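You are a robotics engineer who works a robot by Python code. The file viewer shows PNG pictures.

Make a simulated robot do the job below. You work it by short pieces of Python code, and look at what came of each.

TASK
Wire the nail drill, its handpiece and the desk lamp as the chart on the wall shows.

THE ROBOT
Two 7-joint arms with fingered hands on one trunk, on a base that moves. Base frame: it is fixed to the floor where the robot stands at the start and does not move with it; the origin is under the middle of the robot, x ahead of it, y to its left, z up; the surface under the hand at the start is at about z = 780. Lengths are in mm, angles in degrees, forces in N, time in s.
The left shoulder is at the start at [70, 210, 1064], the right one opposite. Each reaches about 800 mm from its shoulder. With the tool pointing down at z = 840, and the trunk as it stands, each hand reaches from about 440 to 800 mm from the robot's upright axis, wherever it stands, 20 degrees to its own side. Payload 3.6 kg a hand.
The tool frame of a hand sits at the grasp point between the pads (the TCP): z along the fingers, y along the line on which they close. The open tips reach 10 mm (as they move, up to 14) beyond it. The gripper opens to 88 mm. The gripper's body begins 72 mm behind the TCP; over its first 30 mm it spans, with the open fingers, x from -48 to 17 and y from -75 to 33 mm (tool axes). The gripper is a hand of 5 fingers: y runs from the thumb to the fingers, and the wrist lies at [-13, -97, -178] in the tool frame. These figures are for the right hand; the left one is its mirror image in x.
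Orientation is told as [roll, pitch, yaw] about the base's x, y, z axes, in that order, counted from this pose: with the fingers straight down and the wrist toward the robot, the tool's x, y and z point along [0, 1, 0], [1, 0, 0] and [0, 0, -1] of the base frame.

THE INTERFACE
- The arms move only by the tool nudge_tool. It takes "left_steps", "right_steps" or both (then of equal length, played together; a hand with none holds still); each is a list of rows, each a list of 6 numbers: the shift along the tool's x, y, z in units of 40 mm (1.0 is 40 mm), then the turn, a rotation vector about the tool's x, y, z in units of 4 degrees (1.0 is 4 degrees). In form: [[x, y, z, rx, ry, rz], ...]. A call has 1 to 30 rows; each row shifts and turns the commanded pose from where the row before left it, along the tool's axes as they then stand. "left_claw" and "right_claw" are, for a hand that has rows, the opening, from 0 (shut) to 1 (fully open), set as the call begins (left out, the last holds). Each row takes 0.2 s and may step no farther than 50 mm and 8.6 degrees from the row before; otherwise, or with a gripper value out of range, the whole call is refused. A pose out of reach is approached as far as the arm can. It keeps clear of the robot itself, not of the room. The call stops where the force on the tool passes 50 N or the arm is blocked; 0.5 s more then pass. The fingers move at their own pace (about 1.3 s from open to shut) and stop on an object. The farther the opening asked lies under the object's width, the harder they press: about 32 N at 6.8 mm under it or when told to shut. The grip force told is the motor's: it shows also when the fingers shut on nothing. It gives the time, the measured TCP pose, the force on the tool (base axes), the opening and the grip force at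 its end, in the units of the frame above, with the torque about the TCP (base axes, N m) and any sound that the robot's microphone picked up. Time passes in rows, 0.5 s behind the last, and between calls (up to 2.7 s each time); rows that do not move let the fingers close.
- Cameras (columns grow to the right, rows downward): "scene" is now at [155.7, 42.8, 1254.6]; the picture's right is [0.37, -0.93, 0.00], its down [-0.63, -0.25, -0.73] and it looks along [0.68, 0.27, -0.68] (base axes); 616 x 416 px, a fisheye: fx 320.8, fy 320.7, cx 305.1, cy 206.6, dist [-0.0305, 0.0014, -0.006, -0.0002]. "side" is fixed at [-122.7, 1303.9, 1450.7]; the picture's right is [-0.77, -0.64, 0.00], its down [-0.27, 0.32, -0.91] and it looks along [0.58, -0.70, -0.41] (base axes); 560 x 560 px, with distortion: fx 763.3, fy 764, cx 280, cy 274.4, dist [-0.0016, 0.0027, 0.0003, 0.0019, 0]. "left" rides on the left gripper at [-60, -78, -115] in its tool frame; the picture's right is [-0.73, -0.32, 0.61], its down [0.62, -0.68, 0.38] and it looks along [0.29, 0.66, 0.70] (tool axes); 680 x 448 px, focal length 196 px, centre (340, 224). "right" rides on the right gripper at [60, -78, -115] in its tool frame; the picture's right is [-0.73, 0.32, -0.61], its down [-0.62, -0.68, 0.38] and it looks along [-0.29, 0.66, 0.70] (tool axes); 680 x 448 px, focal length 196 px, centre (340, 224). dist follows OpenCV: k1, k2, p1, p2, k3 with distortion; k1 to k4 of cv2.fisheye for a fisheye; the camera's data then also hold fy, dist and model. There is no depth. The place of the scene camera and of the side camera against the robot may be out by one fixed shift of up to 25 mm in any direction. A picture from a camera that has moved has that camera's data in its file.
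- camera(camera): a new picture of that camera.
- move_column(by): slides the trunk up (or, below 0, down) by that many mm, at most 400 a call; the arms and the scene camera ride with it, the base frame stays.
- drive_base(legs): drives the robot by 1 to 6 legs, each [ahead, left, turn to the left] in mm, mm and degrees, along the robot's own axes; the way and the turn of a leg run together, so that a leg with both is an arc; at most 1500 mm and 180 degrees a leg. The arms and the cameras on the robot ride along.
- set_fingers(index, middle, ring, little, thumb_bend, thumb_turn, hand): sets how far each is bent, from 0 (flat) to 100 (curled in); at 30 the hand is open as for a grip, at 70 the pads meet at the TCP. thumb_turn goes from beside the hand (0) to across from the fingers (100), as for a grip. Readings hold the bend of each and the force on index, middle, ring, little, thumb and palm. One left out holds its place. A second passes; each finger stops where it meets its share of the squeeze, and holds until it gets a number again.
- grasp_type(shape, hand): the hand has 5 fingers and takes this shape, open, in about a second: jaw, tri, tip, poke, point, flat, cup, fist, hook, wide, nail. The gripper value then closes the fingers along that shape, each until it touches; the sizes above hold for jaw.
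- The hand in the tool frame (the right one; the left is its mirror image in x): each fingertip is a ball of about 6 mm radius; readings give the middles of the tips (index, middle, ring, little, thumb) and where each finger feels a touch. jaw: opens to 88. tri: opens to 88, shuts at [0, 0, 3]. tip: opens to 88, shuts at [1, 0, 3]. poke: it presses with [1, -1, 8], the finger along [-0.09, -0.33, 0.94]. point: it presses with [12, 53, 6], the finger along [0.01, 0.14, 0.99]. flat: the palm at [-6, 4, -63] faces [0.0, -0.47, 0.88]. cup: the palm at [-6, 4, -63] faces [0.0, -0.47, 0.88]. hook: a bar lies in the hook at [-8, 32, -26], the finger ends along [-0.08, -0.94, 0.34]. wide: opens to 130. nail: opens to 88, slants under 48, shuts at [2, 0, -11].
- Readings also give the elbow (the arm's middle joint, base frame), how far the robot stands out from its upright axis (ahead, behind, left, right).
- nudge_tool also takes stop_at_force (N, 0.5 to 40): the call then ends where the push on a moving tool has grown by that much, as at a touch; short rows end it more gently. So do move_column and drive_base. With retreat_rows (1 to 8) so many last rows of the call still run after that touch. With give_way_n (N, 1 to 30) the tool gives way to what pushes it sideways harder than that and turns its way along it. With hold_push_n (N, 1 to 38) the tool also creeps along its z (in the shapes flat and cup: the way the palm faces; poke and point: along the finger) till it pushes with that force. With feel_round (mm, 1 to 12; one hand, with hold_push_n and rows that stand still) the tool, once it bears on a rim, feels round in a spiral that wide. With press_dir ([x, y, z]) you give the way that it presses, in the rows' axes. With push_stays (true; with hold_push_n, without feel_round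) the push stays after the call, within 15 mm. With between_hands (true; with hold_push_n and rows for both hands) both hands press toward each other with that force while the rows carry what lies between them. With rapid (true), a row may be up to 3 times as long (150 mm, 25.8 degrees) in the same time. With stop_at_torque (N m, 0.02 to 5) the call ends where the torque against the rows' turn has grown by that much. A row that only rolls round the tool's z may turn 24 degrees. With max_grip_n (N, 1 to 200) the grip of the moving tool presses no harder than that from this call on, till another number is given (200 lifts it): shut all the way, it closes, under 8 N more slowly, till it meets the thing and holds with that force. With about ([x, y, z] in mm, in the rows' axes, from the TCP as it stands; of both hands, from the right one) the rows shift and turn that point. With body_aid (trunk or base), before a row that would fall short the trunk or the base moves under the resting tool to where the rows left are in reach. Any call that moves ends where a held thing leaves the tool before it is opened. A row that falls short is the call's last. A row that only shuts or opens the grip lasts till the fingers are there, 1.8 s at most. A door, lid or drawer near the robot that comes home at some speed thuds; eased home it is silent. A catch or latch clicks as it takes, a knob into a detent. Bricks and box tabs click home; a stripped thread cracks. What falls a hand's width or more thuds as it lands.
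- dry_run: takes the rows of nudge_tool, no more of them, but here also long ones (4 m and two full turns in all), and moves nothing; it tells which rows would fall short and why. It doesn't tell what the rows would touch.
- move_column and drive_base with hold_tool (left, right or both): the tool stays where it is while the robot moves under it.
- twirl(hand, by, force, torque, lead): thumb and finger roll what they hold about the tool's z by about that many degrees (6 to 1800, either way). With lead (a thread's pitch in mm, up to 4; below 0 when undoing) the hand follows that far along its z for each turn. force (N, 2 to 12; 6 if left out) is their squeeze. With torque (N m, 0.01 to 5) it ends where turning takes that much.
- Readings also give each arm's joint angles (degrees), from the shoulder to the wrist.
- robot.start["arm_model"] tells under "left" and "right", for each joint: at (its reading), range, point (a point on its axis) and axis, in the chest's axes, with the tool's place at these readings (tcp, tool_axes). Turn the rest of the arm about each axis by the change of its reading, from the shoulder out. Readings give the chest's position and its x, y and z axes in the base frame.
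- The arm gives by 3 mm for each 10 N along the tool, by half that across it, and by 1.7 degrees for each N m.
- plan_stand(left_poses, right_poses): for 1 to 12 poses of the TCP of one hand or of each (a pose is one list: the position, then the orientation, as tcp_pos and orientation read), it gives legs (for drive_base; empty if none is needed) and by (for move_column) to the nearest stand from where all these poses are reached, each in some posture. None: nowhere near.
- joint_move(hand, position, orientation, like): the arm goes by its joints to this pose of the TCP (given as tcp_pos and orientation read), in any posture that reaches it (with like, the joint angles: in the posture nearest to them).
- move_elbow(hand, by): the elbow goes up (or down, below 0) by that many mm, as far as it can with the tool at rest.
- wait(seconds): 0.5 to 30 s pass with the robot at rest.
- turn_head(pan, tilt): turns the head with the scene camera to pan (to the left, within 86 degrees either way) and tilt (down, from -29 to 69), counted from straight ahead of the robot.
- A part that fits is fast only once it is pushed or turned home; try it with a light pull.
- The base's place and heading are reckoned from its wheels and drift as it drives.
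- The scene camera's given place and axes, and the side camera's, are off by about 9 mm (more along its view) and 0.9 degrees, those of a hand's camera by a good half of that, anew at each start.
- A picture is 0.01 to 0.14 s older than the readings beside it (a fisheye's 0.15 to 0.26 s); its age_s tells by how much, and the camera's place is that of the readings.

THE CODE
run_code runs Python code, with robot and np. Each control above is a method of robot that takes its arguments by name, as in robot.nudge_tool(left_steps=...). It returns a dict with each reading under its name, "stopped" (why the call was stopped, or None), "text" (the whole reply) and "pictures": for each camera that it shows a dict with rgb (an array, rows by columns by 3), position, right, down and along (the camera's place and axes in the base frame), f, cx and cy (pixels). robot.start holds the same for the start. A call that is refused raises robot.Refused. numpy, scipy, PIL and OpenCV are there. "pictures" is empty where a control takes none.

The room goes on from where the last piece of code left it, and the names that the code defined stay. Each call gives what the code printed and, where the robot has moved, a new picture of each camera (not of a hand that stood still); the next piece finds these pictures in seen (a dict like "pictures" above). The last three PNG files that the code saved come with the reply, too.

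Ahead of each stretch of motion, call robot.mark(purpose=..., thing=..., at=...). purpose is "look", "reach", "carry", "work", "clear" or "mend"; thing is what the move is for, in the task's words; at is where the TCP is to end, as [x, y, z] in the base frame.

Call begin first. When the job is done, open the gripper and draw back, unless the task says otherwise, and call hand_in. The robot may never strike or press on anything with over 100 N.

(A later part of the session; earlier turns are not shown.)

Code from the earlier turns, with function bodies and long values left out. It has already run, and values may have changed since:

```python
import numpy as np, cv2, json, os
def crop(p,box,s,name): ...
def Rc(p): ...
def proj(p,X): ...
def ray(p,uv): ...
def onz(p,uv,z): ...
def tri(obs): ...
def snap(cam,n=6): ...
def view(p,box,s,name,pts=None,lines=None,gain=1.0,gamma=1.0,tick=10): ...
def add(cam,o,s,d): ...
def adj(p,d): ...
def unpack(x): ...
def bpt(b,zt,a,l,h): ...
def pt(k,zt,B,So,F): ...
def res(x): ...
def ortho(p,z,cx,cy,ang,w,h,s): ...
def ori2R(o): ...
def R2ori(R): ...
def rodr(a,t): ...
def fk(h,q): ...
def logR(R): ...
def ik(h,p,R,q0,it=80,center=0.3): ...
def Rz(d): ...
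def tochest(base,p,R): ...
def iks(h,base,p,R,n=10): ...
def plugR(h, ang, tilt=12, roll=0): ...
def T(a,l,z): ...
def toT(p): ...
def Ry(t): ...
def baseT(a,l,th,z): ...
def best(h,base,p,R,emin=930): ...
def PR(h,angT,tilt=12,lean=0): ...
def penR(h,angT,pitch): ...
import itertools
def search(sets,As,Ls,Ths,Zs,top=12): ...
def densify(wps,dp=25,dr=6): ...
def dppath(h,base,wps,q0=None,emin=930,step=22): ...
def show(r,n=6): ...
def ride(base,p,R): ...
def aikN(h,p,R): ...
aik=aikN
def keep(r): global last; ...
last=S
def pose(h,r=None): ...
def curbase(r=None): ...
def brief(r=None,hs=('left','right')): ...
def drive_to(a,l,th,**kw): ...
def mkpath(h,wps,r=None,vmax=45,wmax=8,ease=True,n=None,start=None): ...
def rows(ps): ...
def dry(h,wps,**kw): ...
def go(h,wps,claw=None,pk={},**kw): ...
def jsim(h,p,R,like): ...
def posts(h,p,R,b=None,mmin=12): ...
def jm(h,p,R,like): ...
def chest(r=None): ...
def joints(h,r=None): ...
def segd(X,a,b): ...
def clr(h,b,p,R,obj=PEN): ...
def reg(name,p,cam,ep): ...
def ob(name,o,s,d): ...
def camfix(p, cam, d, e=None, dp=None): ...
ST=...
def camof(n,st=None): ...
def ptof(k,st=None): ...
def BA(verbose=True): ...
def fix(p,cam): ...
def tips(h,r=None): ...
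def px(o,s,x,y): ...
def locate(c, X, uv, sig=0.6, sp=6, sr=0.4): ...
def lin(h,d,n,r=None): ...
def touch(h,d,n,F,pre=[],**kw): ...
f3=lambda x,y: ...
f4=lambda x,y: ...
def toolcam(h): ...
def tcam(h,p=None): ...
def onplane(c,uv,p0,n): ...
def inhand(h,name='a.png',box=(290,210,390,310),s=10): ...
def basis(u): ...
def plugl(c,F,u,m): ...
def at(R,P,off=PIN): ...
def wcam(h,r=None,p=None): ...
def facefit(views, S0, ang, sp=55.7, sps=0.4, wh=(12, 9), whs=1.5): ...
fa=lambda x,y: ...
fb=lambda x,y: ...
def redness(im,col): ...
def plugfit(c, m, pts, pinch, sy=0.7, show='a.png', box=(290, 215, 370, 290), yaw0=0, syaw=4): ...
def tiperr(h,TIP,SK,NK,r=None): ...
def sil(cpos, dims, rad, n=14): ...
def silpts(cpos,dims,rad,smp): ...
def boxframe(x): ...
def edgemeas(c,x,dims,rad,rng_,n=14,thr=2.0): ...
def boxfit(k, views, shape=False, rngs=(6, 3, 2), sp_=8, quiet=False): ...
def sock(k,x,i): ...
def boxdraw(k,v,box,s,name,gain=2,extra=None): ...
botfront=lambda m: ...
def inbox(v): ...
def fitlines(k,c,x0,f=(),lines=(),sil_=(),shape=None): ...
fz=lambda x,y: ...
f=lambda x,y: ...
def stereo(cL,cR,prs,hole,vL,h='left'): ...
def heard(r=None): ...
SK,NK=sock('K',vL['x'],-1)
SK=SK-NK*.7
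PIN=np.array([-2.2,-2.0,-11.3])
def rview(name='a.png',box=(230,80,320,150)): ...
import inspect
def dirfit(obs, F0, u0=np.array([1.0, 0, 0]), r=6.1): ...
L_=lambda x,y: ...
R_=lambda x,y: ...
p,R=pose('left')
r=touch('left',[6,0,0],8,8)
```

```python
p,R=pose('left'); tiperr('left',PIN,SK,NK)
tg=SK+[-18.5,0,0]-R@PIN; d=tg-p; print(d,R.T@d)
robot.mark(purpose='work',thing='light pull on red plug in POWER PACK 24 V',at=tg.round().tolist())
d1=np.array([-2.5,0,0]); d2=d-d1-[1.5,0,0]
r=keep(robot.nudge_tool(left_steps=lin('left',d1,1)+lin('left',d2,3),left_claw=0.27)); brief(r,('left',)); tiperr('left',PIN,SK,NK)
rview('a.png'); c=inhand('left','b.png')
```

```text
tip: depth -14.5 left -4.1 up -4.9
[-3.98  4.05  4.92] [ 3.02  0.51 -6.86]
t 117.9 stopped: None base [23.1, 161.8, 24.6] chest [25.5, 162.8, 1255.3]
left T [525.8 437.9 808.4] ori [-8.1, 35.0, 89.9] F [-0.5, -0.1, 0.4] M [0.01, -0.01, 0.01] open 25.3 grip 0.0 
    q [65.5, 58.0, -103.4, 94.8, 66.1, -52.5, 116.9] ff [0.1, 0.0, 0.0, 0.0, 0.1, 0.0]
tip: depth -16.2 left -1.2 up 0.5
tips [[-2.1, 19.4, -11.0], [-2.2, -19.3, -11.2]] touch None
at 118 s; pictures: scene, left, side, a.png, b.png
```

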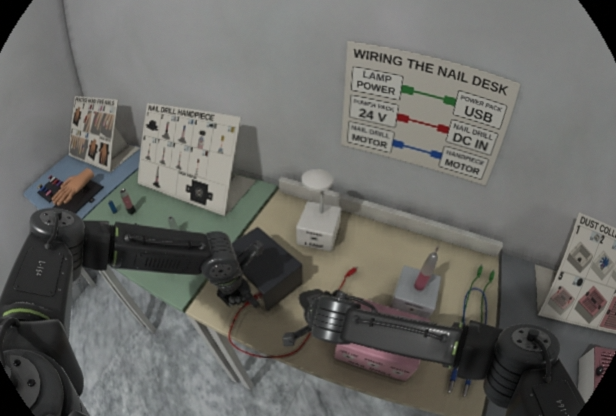

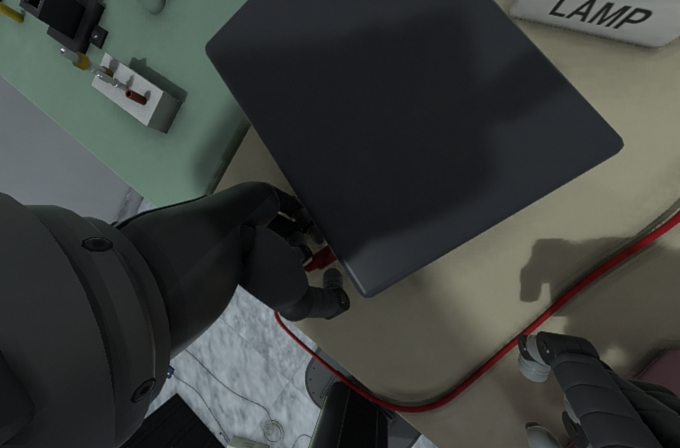

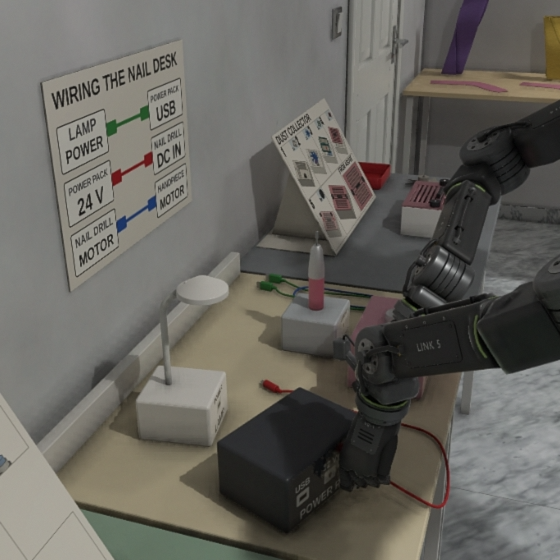

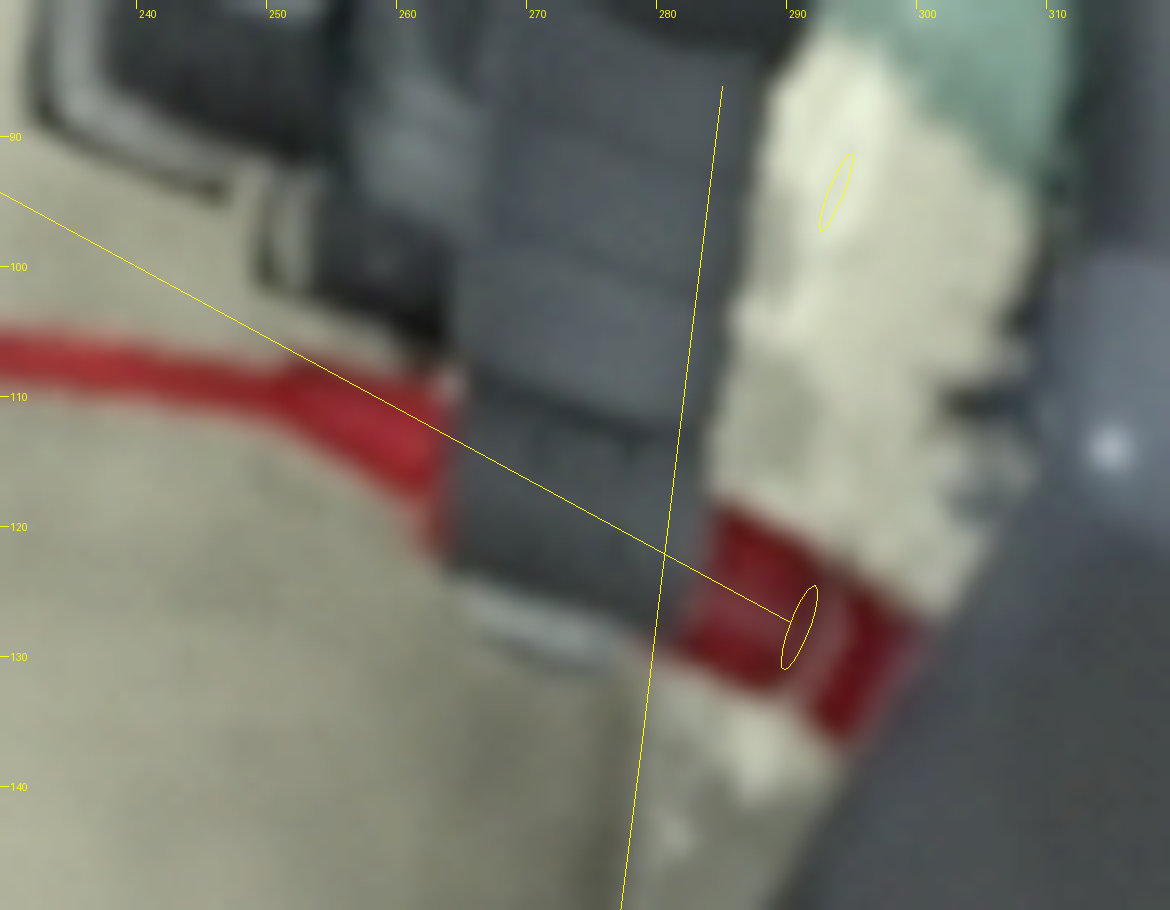

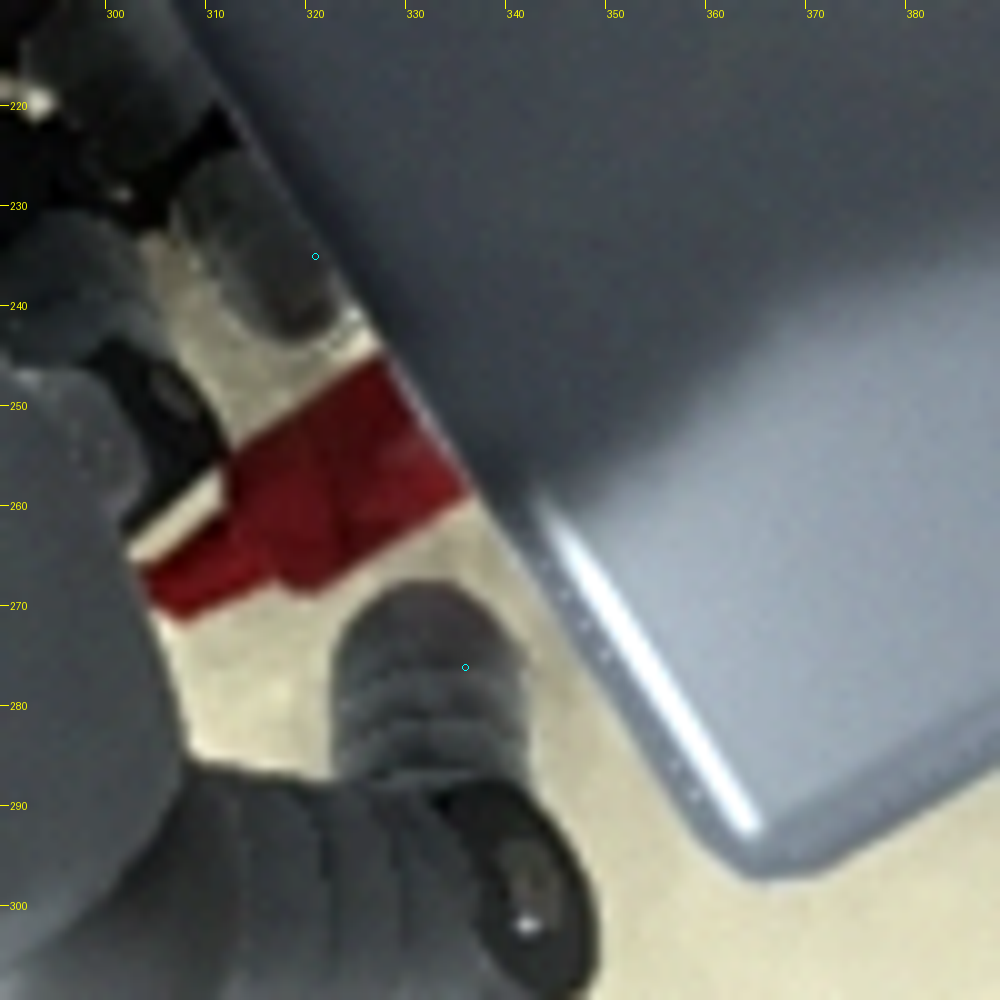

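```python
r=keep(robot.nudge_tool(left_steps=[[0]*6],left_claw=0.0,max_grip_n=5)); brief(r,('left',))
p,R=pose('left')
r=touch('left',[-3,0,0],4,2.5); print(pose('left')[0]-p)
rview('a.png'); c=inhand('left','b.png')
```

```text
t 120.0 stopped: None base [23.1, 161.8, 24.6] chest [25.4, 162.7, 1255.3]
left T [525.6 437.9 808.3] ori [-8.1, 35.0, 90.0] F [-0.6, -0.2, 0.0] M [0.0, -0.01, 0.04] open 6.8 grip 4.6 
    q [65.5, 58.0, -103.4, 94.8, 66.1, -52.5, 116.9] ff [4.6, 0.0, 0.0, 0.1, 4.5, 0.1]
t 121.4 stopped: stopped in row 4 (left hand): the force on the tool changed by as much as was asked; the commanded pose now lies on the row's line, as far along as the tool got base [23.1, 161.8, 24.6] chest [25.7, 162.7, 1255.3]
left T [525.  438.5 808.1] ori [-8.1, 35.0, 89.9] F [1.3, -0.1, -0.1] M [-0.01, 0.01, -0.03] open 6.6 grip 4.6 
    q [65.4, 58.2, -103.3, 95.0, 66.1, -52.5, 116.8] ff [4.6, 0.1, 0.0, 0.1, 4.8, 0.1]
[-0.8  0.3 -0.2]
tips [[-2.7, 6.7, -11.5], [-2.3, -13.8, -12.4]] touch [[-2.8, 3.0, -11.7], None, None, None, [-3.4, -8.4, -12.8]]
at 121 s; pictures: scene, left, side, a.png, b.png
```

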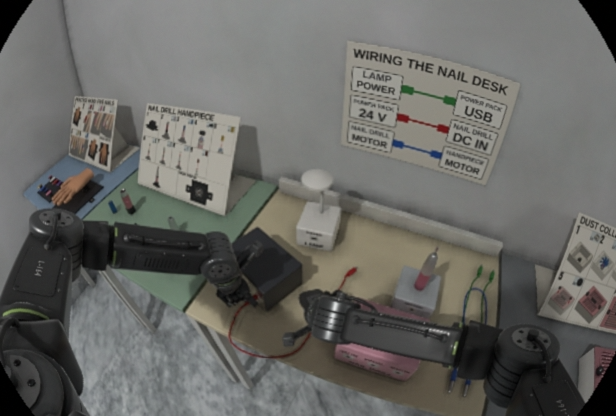

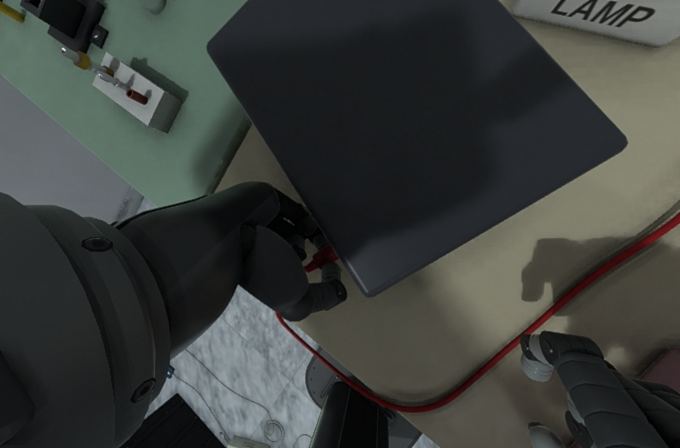

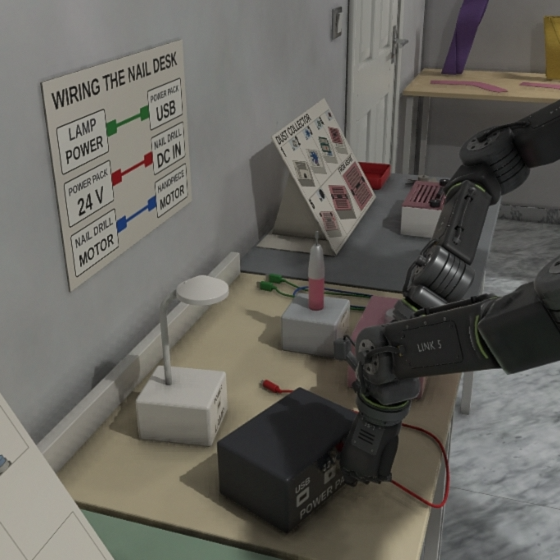

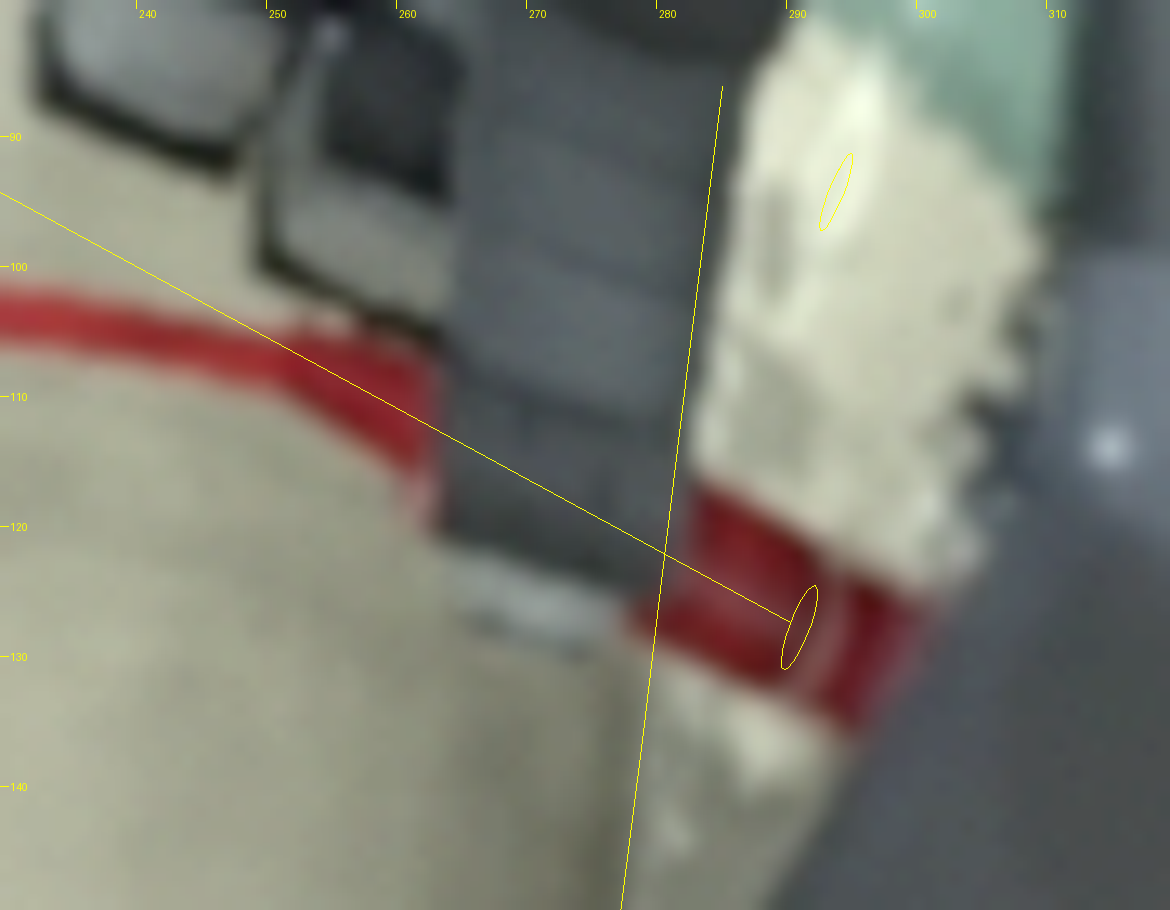

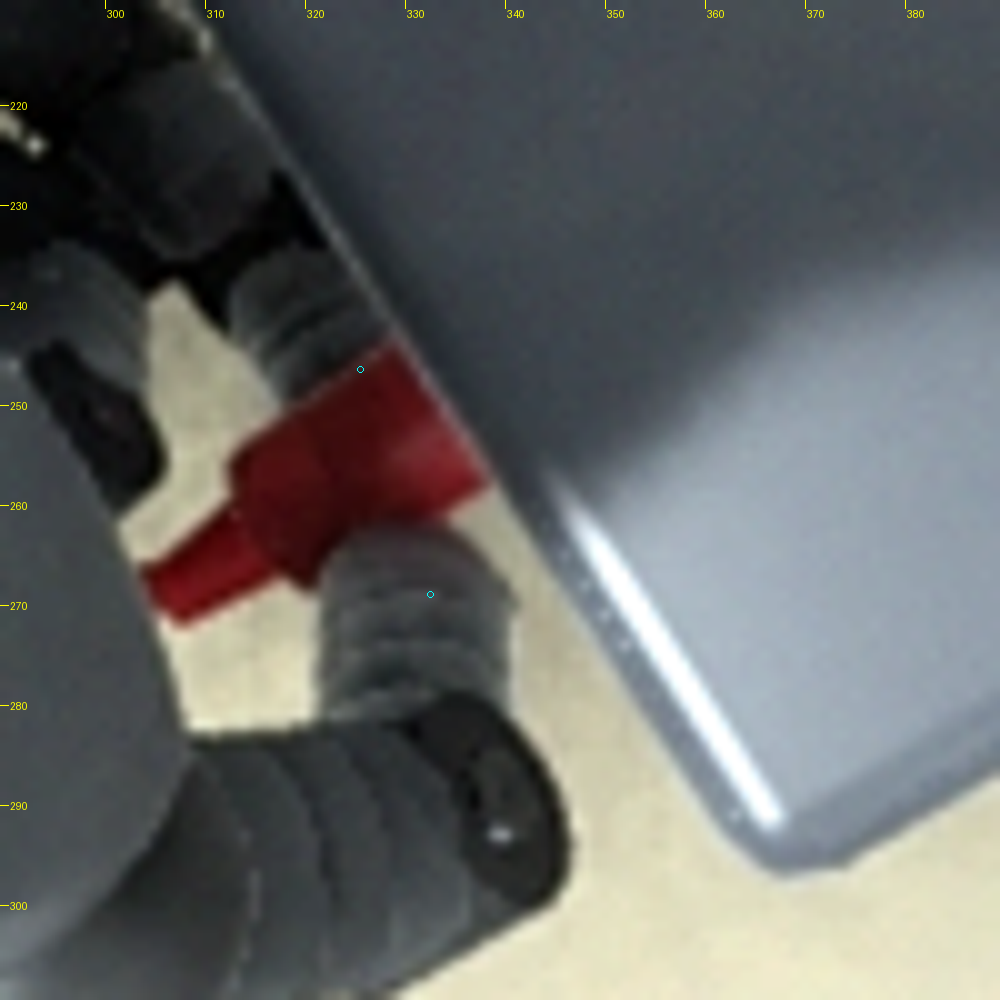

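```python
S1=snap('scene',6); D1=snap('side',6); R1=snap('right',4); L1=snap('left',4)
view(S1,(325,250,385,305),16,'a.png',gain=1.4); view(D1,(245,365,315,410),14,'b.png',gain=1.3); view(R1,(0,0,680,448),1.6,'c.png',tick=50,gain=1.5)
print(ST.keys())
```

```text
dict_keys(['cal', 'ep', 'zt', 'box', 'so', 'fp', 'dp'])
at 121 s; pictures: a.png, b.png, c.png
```

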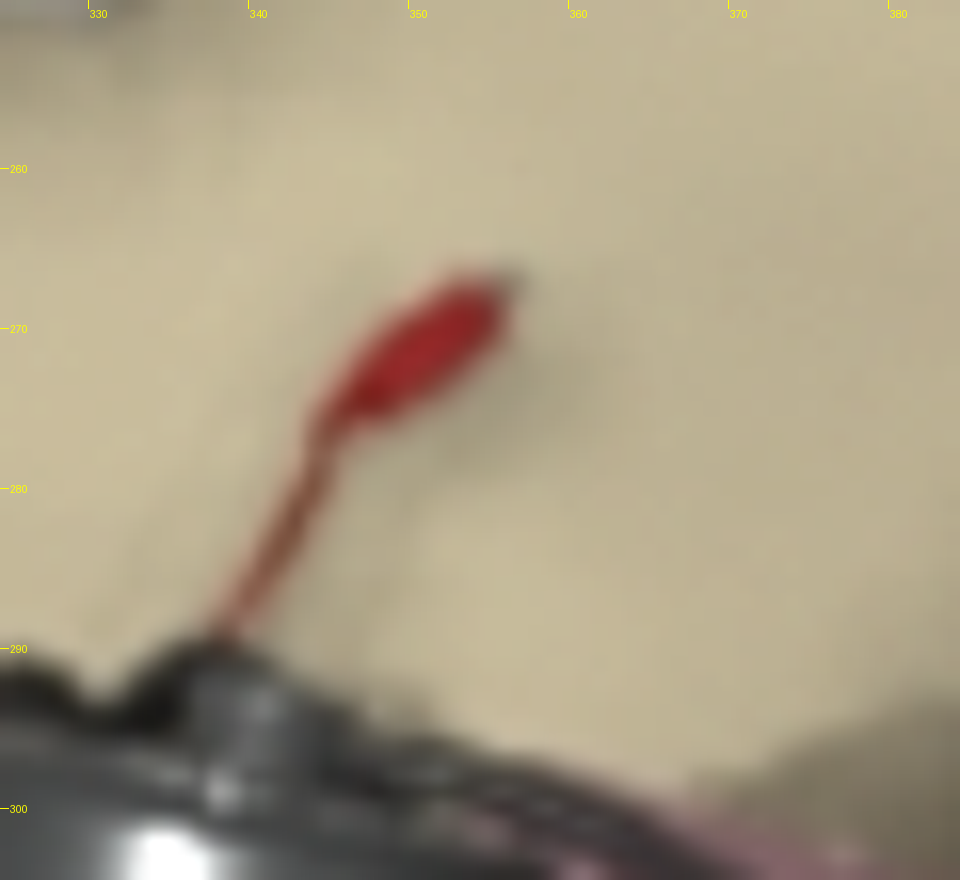

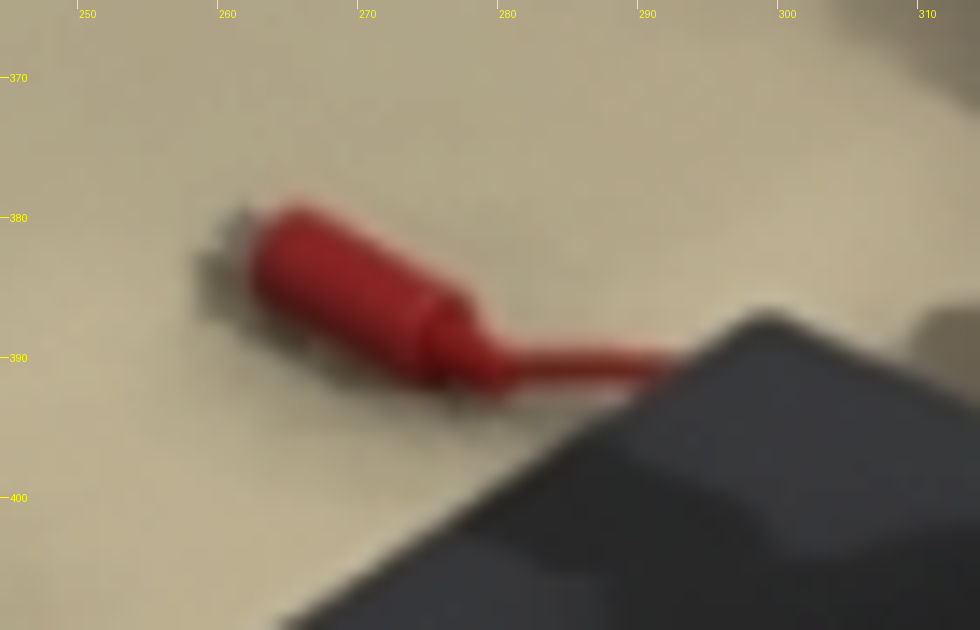

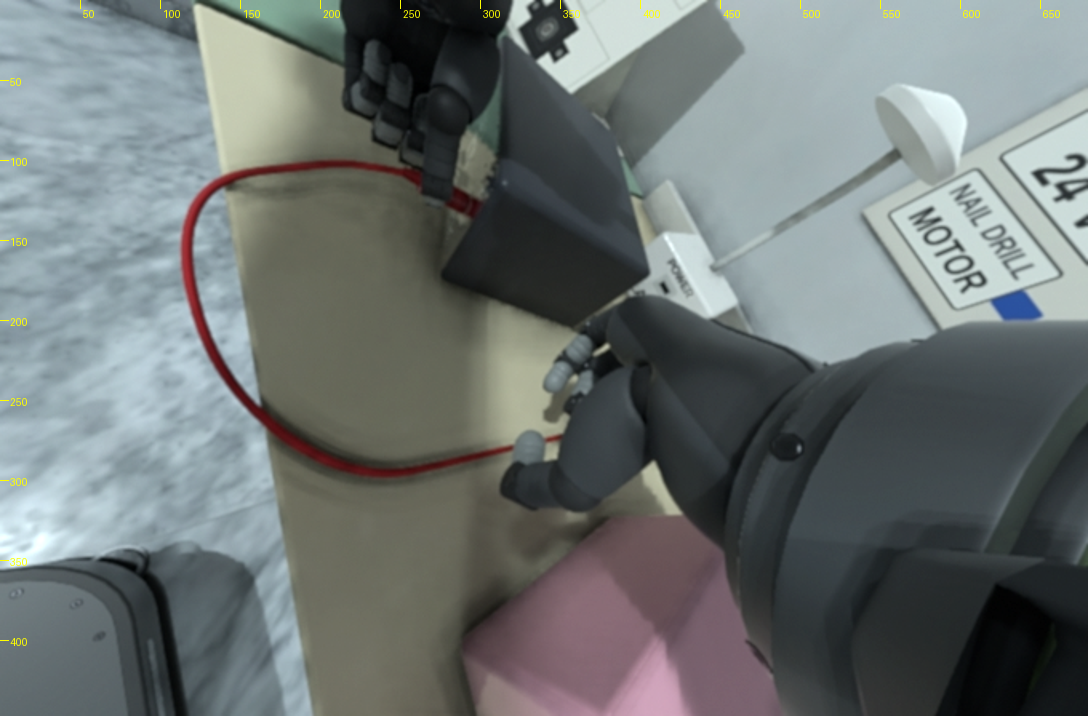

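```python
cs=fix(S1,'scene'); cd=fix(D1,'side')
for c,f,r_ in [(cs,(354.6,268.2),(346.9,274.0)),(cd,(264.8,382.6),(275.3,388.4))]:
    A=toT(onz(c,f,783)[0]);B=toT(onz(c,r_,783)[0]); print(A,B,np.linalg.norm(A-B),np.degrees(np.arctan2(*(A-B)[[1,0]])))
print(ST['zt'])
b=curbase()
for z in (1130,1170,1210,1255):
    bb=b[:3]+(z,)
    print(z,'pick',best('left',bb,*at(PR('left',-38,7,0),T(708,272,786)))[:2],'DC',best('left',bb,*at(PR('left',0,8,35),T(470,197,818)))[:2],'obs',best('right',bb,T(435,95,825),PR('right',130,0))[:2])
```

```text
[745.39 265.01 783.  ] [720.08 277.57 783.  ] 28.25317828540637 -26.39972736103939
[741.14 263.55 783.  ] [719.29 274.77 783.  ] 24.566541536717615 -27.18835808838557
[776.22]
1130 pick (np.float64(17.177192563289523), array([  90.06,    7.75, -129.7 ,   66.72,   65.65,  -63.82,  127.32])) DC (np.float64(19.187366467671836), array([  98.93,   22.19, -124.81,  120.63, -106.44,   61.81,   13.9 ])) obs (np.float64(3.871424149575546), array([ 107.92,   29.6 , -141.3 ,  140.13,   17.97,  -51.73, -105.25]))
1170 pick (np.float64(17.84594735908422), array([  82.49,    6.94, -126.16,   60.23,   60.16,  -63.15,  126.16])) DC (np.float64(19.58683646617817), array([  93.72,   20.43, -127.41,  116.74, -111.81,   59.53,   15.29])) obs (np.float64(8.537118992658463), array([  93.85,   34.6 , -135.37,  135.46,   14.21,  -54.74,  -96.51]))
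1210 pick (np.float64(19.91949271316078), array([  76.53,    3.74, -127.08,   51.47,   59.1 ,  -59.37,  125.18])) DC (np.float64(20.113089711329962), array([  85.04,   21.08, -125.54,  111.89, -117.9 ,   60.89,   13.87])) obs (np.float64(14.122022427411594), array([  83.64,   35.96, -132.24,  129.88,    9.19,  -54.51,  -93.12]))
1255 pick (np.float64(11.407544169022714), array([ 40.73,  -7.57, -28.21,  36.41, -24.38, -62.99,  88.32])) DC (np.float64(19.958352075672195), array([  75.95,   21.19, -123.26,  105.3 , -123.63,   61.04,   11.26])) obs (np.float64(21.38056536316998), array([  68.6 ,   39.15, -122.9 ,  122.62,    5.29,  -52.9 ,  -84.33]))
at 121 s; pictures: none, as the robot has not moved
```

```python
qL=np.array(last['left_joint angles']); qR=np.array(last['right_joint angles'])
Rp=PR('left',-27,7,0); Pp=T(718,273,786.5); Rd=PR('left',0,8,35)
p,R=pose('left')
W1=[(p,R),(p-R[:,2]*30+[-6,0,0],R),(T(540,440,930),PR('left',-24,8,22)),(T(660,310,925),Rp),at(Rp,Pp+[0,0,60]),at(Rp,Pp)]
W2=[at(Rp,Pp),at(Rp,Pp+[0,0,40]),at(PR('left',-20,8,5),T(600,300,900)),at(PR('left',-5,8,25),T(440,260,880)),at(Rd,T(410,197,830)),at(Rd,T(475,197,818))]
for z in (1180,1210,1230,1255):
    print('--',z); 
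    r1=dppath('left',lambda t:b[:3]+(1255+(z-1255)*min(1,max(0,(t-.3)*3)),),W1,q0=qL); show(r1,4)
    if r1[0]>0:
        for z2 in (z,1260): show(dppath('left',lambda t:b[:3]+(z+(z2-z)*min(1,t*2),),W2,q0=r1[1][-1]),4)
```

```text
-- 1180
margin 10.0
[[  70   57 -111   94   69  -49  117]
 [  98   59 -124  111   65  -65  128]
 [ 111   13 -137   90   79  -70  139]
 [  80   -1 -131   46   71  -65  128]]
margin -21.8
[[  80   -1 -131   46   71  -65  128]
 [ 105   15 -134   95   76  -72  152]
 [  88   35 -112  127   66  -87  179]
 [  58   31  -89  115   52  -89  177]]
margin -9.2
[[  80   -1 -131   46   71  -65  128]
 [  98   13 -136   90   72  -69  154]
 [  74   34 -111  118   54  -85  177]
 [  47   28  -88  104   42  -82  171]]
-- 1210
margin 9.2
[[  70   57 -111   94   69  -49  117]
 [  97   59 -124  111   65  -65  128]
 [ 107   12 -138   88   77  -69  141]
 [  73   -3 -127   37   67  -63  124]]
margin -17.7
[[  73   -3 -127   37   67  -63  124]
 [ 101   14 -135   92   73  -70  153]
 [  84   34 -114  124   62  -85  180]
 [  55   30  -91  111   49  -85  176]]
margin -9.2
[[  72   -2 -122   37   63  -65  124]
 [  97   12 -136   88   71  -69  154]
 [  74   34 -111  118   54  -85  177]
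 [  47   28  -88  104   42  -82  171]]
-- 1230
margin 2.0
[[  70   57 -111   94   69  -49  117]
 [  97   59 -124  111   65  -65  128]
 [ 102   14 -134   86   72  -71  142]
 [  52   -7  -51   27   -3  -70  104]]
margin -12.5
[[  55   -5  -66   27   10  -70  108]
 [  98   13 -136   90   72  -69  154]
 [  77   35 -110  122   57  -87  178]
 [  54   29  -92  108   47  -83  175]]
margin -9.2
[[  55   -5  -66   27   10  -70  108]
 [  96   12 -137   87   70  -68  155]
 [  74   34 -111  118   54  -85  177]
 [  47   28  -88  104   42  -82  171]]
-- 1255
margin -99.0
('out of reach', 23, 24)
at 121 s; pictures: none, as the robot has not moved
```

```python
am=robot.start['arm_model']; print([j['range'] for j in (am['left']['joints'] if isinstance(am['left'],dict) and 'joints' in am['left'] else am['left'])] if True else '')
for z,z2 in ((1170,1170),(1190,1190),(1210,1210),(1190,1250),(1210,1250)):
    print('--',z,z2); show(dppath('left',lambda t:b[:3]+(z+(z2-z)*min(1,t*2),),W2),5)
```

```text
Traceback (most recent call last):
  File "code89", line 1, in <module>
    am=robot.start['arm_model']; print([j['range'] for j in (am['left']['joints'] if isinstance(am['left'],dict) and 'joints' in am['left'] else am['left'])] if True else '')
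                                        ~^^^^^^^^^
TypeError: string indices must be integers, not 'str'
at 121 s; pictures: none, as the robot has not moved
```

```python
print(am['left']['range'],am['right']['range'])
for z,z2 in ((1170,1170),(1190,1190),(1210,1210),(1190,1250),(1210,1250)):
    print('--',z,z2); show(dppath('left',lambda t:b[:3]+(z+(z2-z)*min(1,t*2),),W2),5)
```

```text
[[-66.0, 170.0], [-23.0, 147.0], [-147.0, 147.0], [2.0, 144.0], [-164.0, 164.0], [-81.0, 81.0], [-172.0, 172.0]] [[-66.0, 170.0], [-23.0, 147.0], [-147.0, 147.0], [2.0, 144.0], [-164.0, 164.0], [-81.0, 81.0], [-172.0, 172.0]]
-- 1170 1170
margin 8.6
[[  82    0 -130   49 -109   66  -52]
 [ 100   11 -134   82 -104   70  -36]
 [ 112   20 -136  115 -100   68  -10]
 [ 105   24 -131  131 -108   66   16]
 [  94   20 -127  116 -111   59   14]]
-- 1190 1190
margin 9.1
[[  78   -2 -131   43 -109   64  -53]
 [  98   10 -134   80 -106   69  -35]
 [ 109   19 -137  113 -103   67   -8]
 [ 102   23 -132  129 -112   65   17]
 [  88   22 -124  113 -115   62   13]]
-- 1210 1210
margin 10.1
[[  73   -3 -127   37 -113   63  -56]
 [  95    9 -135   78 -107   68  -35]
 [ 104   21 -134  112 -107   70   -8]
 [  96   25 -130  127 -116   68   16]
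 [  85   21 -125  111 -117   61   13]]
-- 1190 1250
margin 9.8
[[  78   -2 -131   43 -109   64  -53]
 [  94    9 -135   77 -107   68  -34]
 [  98   19 -135  108 -111   68   -7]
 [  90   23 -132  122 -121   66   17]
 [  80   19 -127  105 -121   58   13]]
-- 1210 1250
margin 9.7
[[  73   -3 -127   37 -113   63  -56]
 [  92    8 -135   75 -108   67  -34]
 [  98   19 -135  108 -111   68   -7]
 [  90   23 -132  122 -121   66   17]
 [  80   19 -127  105 -121   58   13]]
at 121 s; pictures: none, as the robot has not moved
```

```python
import time
def bestu(h,base,p,R,sgn=-1,emin=930):
    o=aik(h,*tochest(base,p,R))
    if o is None: return -99,None
    q,mg,E=o; sg=1 if h=='left' else -1
    mg=np.where((E[:,2]+base[3]>emin)&(E[:,1]*sg>150)&(q[:,5]*sgn>0),mg,-99); i=mg.argmax(); return mg[i],q[i]
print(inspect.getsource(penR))
tasks={'pick':[('left',*at(Rp,Pp))],
 'dc':[('left',*at(PR('left',0,8,40),T(475,197,818))),('left',*at(PR('left',0,8,40),T(420,197,825)))],
 'pen':[('left',T(700,96,905),penR('left',-50,25)),('left',T(717,65,908),penR('left',-30,25))],
 'bpickR':[('right',*at(PR('right',180,7,0),T(535,-90,786)))],
 'holdR':[('right',*at(PR('right',20,8,35),T(640,35,822)))],
 'bpickL':[('left',*at(PR('left',180,7,0),T(535,-51,786)))],
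 'motL':[('left',*at(PR('left',0,8,40),T(475,86,818))),('left',*at(PR('left',0,8,40),T(410,86,825)))],
 'motR':[('right',*at(PR('right',0,8,40),T(475,86,818))),('right',*at(PR('right',0,8,40),T(410,86,825)))]}
t0=time.time(); RES={}
for a,l,th in itertools.product((60,120),(-220,-140,-60,20,100,180,260,340),(-30,-15,0,15,30)):
    RES[a,l,th]={k:max((int(min(bestu(h,baseT(a,l,th,z),p,R)[0] for h,p,R in v)),z) for z in (1130,1210,1290)) for k,v in tasks.items()}
print(time.time()-t0)
for k,v in RES.items(): print(k,' '.join('%s %d@%d'%(n,m[0],m[1]//10%100) if m[0]>0 else '%s -'%n for n,m in v.items()))
```

```text
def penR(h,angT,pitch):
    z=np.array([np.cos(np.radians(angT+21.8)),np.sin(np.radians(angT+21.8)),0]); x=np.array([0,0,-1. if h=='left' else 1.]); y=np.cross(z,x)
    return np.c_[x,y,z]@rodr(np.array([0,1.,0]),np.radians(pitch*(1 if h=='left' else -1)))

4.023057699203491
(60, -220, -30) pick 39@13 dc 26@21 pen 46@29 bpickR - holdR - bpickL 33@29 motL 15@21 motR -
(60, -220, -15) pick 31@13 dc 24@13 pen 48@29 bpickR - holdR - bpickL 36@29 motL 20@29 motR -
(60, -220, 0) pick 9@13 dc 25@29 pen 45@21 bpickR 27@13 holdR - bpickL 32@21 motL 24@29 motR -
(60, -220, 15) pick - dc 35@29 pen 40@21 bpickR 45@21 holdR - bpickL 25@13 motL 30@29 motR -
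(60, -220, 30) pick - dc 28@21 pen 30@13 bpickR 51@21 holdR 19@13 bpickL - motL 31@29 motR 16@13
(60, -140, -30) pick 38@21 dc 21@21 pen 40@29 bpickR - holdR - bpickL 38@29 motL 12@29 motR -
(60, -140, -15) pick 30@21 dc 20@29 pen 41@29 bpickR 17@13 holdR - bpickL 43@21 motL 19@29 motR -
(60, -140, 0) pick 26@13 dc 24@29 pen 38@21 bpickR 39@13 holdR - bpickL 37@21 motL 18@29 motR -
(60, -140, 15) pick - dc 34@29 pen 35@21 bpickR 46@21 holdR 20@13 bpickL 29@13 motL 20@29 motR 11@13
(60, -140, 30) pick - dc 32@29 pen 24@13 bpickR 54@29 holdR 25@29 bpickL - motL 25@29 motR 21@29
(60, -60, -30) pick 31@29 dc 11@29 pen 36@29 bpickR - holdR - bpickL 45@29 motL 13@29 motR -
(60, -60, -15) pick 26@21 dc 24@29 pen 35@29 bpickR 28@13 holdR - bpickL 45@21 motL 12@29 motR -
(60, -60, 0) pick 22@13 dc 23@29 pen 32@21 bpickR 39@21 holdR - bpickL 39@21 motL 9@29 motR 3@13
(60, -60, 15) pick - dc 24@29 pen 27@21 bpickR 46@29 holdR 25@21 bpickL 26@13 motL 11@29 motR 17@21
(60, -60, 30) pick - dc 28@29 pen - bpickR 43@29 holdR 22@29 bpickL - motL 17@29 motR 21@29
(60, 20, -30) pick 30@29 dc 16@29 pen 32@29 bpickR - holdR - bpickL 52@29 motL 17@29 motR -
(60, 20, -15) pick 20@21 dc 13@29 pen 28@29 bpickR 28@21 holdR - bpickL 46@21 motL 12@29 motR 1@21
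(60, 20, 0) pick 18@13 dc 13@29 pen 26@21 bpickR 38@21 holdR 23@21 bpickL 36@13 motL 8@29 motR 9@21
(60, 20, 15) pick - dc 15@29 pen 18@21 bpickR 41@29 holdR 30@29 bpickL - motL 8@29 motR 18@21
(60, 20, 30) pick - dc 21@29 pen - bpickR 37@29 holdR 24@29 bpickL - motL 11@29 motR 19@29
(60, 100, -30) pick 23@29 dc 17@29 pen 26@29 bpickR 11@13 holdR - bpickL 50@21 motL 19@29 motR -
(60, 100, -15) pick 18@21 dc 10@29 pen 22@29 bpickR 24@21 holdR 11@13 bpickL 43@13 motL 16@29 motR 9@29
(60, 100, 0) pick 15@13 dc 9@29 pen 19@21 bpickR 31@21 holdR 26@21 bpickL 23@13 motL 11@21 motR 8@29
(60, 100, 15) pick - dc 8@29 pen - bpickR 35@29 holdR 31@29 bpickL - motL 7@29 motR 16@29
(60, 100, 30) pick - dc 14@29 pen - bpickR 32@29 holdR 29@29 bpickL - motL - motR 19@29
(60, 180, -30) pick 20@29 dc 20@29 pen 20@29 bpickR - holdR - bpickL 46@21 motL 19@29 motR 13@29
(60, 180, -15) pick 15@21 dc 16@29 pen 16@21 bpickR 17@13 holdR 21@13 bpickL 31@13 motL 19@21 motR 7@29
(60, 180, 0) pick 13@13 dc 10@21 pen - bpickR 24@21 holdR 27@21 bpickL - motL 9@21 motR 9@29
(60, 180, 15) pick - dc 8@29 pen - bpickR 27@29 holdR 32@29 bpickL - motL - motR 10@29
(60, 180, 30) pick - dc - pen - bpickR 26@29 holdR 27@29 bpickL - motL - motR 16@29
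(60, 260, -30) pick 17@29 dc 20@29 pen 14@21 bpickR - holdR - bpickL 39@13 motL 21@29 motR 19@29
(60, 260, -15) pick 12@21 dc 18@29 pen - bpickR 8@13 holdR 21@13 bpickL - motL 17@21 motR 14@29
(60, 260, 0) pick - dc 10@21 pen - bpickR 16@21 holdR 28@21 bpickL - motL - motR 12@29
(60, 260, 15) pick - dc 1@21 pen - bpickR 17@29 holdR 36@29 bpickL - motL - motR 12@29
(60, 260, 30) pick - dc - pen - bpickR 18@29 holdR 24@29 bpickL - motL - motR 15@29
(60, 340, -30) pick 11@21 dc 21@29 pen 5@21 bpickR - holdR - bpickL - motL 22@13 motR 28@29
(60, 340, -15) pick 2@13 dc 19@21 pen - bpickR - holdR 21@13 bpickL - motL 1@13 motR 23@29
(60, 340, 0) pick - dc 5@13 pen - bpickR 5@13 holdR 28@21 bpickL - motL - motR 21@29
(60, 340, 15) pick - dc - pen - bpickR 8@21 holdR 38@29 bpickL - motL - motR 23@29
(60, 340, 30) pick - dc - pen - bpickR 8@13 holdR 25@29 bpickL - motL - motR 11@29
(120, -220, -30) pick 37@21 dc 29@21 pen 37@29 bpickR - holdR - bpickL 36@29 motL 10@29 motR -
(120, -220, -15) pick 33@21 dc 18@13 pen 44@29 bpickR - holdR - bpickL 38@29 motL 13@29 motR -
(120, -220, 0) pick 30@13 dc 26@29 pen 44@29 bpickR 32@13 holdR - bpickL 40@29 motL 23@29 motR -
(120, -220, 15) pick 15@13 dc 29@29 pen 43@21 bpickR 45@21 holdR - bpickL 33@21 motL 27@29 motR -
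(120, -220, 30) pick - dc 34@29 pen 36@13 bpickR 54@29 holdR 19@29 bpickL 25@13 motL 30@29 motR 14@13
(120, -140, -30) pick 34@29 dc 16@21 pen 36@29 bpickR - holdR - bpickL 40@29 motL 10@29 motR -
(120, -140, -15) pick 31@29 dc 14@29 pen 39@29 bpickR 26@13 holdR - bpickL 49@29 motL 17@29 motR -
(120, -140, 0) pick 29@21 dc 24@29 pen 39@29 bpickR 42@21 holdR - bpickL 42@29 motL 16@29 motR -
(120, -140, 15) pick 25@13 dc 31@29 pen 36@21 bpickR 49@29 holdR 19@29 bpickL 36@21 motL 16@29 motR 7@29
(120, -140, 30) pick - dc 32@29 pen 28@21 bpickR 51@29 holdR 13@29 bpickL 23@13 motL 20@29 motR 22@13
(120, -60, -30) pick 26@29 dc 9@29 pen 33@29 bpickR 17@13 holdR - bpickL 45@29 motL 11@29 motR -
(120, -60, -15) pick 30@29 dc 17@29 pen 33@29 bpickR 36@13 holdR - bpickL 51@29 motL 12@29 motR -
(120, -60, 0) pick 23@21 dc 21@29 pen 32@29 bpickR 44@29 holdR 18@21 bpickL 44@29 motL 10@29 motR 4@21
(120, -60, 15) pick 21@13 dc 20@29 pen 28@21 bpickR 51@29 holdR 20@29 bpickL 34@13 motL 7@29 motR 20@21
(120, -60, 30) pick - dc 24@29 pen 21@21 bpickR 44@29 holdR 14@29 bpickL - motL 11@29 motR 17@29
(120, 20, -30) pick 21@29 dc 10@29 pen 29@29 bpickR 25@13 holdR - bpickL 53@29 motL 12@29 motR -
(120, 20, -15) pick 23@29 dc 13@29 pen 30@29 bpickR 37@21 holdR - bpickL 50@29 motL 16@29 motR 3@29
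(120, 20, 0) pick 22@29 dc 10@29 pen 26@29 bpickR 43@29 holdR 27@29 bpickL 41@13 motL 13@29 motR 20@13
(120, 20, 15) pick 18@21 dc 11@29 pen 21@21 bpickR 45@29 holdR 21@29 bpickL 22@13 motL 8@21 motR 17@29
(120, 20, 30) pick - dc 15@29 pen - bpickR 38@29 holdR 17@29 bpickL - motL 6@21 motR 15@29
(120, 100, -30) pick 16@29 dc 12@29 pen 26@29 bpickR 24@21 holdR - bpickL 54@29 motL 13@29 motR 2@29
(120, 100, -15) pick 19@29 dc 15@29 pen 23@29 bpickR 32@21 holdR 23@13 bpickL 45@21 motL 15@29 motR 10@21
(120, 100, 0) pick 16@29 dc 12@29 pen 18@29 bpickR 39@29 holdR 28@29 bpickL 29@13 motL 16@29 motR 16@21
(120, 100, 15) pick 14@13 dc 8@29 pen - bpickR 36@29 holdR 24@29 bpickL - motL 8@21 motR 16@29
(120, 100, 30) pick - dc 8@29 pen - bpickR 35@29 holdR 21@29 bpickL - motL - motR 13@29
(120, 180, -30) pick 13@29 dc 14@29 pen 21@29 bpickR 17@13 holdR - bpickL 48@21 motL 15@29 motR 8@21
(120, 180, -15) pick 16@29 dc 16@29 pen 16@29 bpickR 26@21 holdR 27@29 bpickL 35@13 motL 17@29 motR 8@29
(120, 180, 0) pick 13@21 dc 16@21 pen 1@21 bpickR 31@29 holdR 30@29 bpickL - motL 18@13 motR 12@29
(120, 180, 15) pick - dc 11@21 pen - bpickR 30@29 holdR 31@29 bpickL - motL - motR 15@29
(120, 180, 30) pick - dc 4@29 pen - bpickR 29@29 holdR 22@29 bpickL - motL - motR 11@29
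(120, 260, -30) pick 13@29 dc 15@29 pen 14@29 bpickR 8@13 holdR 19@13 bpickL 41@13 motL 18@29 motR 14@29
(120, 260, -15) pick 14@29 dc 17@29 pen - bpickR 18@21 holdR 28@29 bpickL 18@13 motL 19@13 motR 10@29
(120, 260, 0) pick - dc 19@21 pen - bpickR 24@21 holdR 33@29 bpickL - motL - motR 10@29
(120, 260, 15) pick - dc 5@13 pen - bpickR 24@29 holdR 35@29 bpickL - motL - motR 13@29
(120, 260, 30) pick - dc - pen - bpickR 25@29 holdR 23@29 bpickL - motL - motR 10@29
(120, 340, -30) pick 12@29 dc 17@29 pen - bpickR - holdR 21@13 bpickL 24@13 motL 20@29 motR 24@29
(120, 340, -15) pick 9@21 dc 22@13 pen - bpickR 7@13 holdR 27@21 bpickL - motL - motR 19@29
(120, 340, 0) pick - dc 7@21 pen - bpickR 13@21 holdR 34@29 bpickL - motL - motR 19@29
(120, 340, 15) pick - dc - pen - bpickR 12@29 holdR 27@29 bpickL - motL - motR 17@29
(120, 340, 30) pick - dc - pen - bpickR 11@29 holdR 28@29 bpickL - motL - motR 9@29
at 121 s; pictures: none, as the robot has not moved
```

```python
ps=robot.start['pictures']; 
def foot(a,l,th,hw=280,z=0):
    P=[T(a,l,z)+Rz(th+21.8)@[x,y,0] for x,y in [(hw,hw),(hw,-hw),(-hw,-hw),(-hw,hw),(hw,hw)]]
    return np.vstack([np.linspace(P[i],P[i+1],20) for i in range(4)])
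for k,nm in(('scene','a.png'),('right','b.png')):
    c=fix(ps[k],k); Fp=foot(120,-100,10); ok=((Fp-c['position'])@np.array(c['along']))>50
    view(c,(0,0,c['rgb'].shape[1],c['rgb'].shape[0]),1.7,nm,pts=proj(c,Fp[ok]),tick=50,gain=1.3)
c=wcam('right',last,R1); Fp=foot(80,140,3,270,250); ok=((Fp-c['position'])@np.array(c['along']))>50
view(c,(0,0,680,448),1.6,'c.png',pts=proj(c,Fp[ok]),tick=50,gain=1.3)
```

```text
at 121 s; pictures: a.png, b.png, c.png
```

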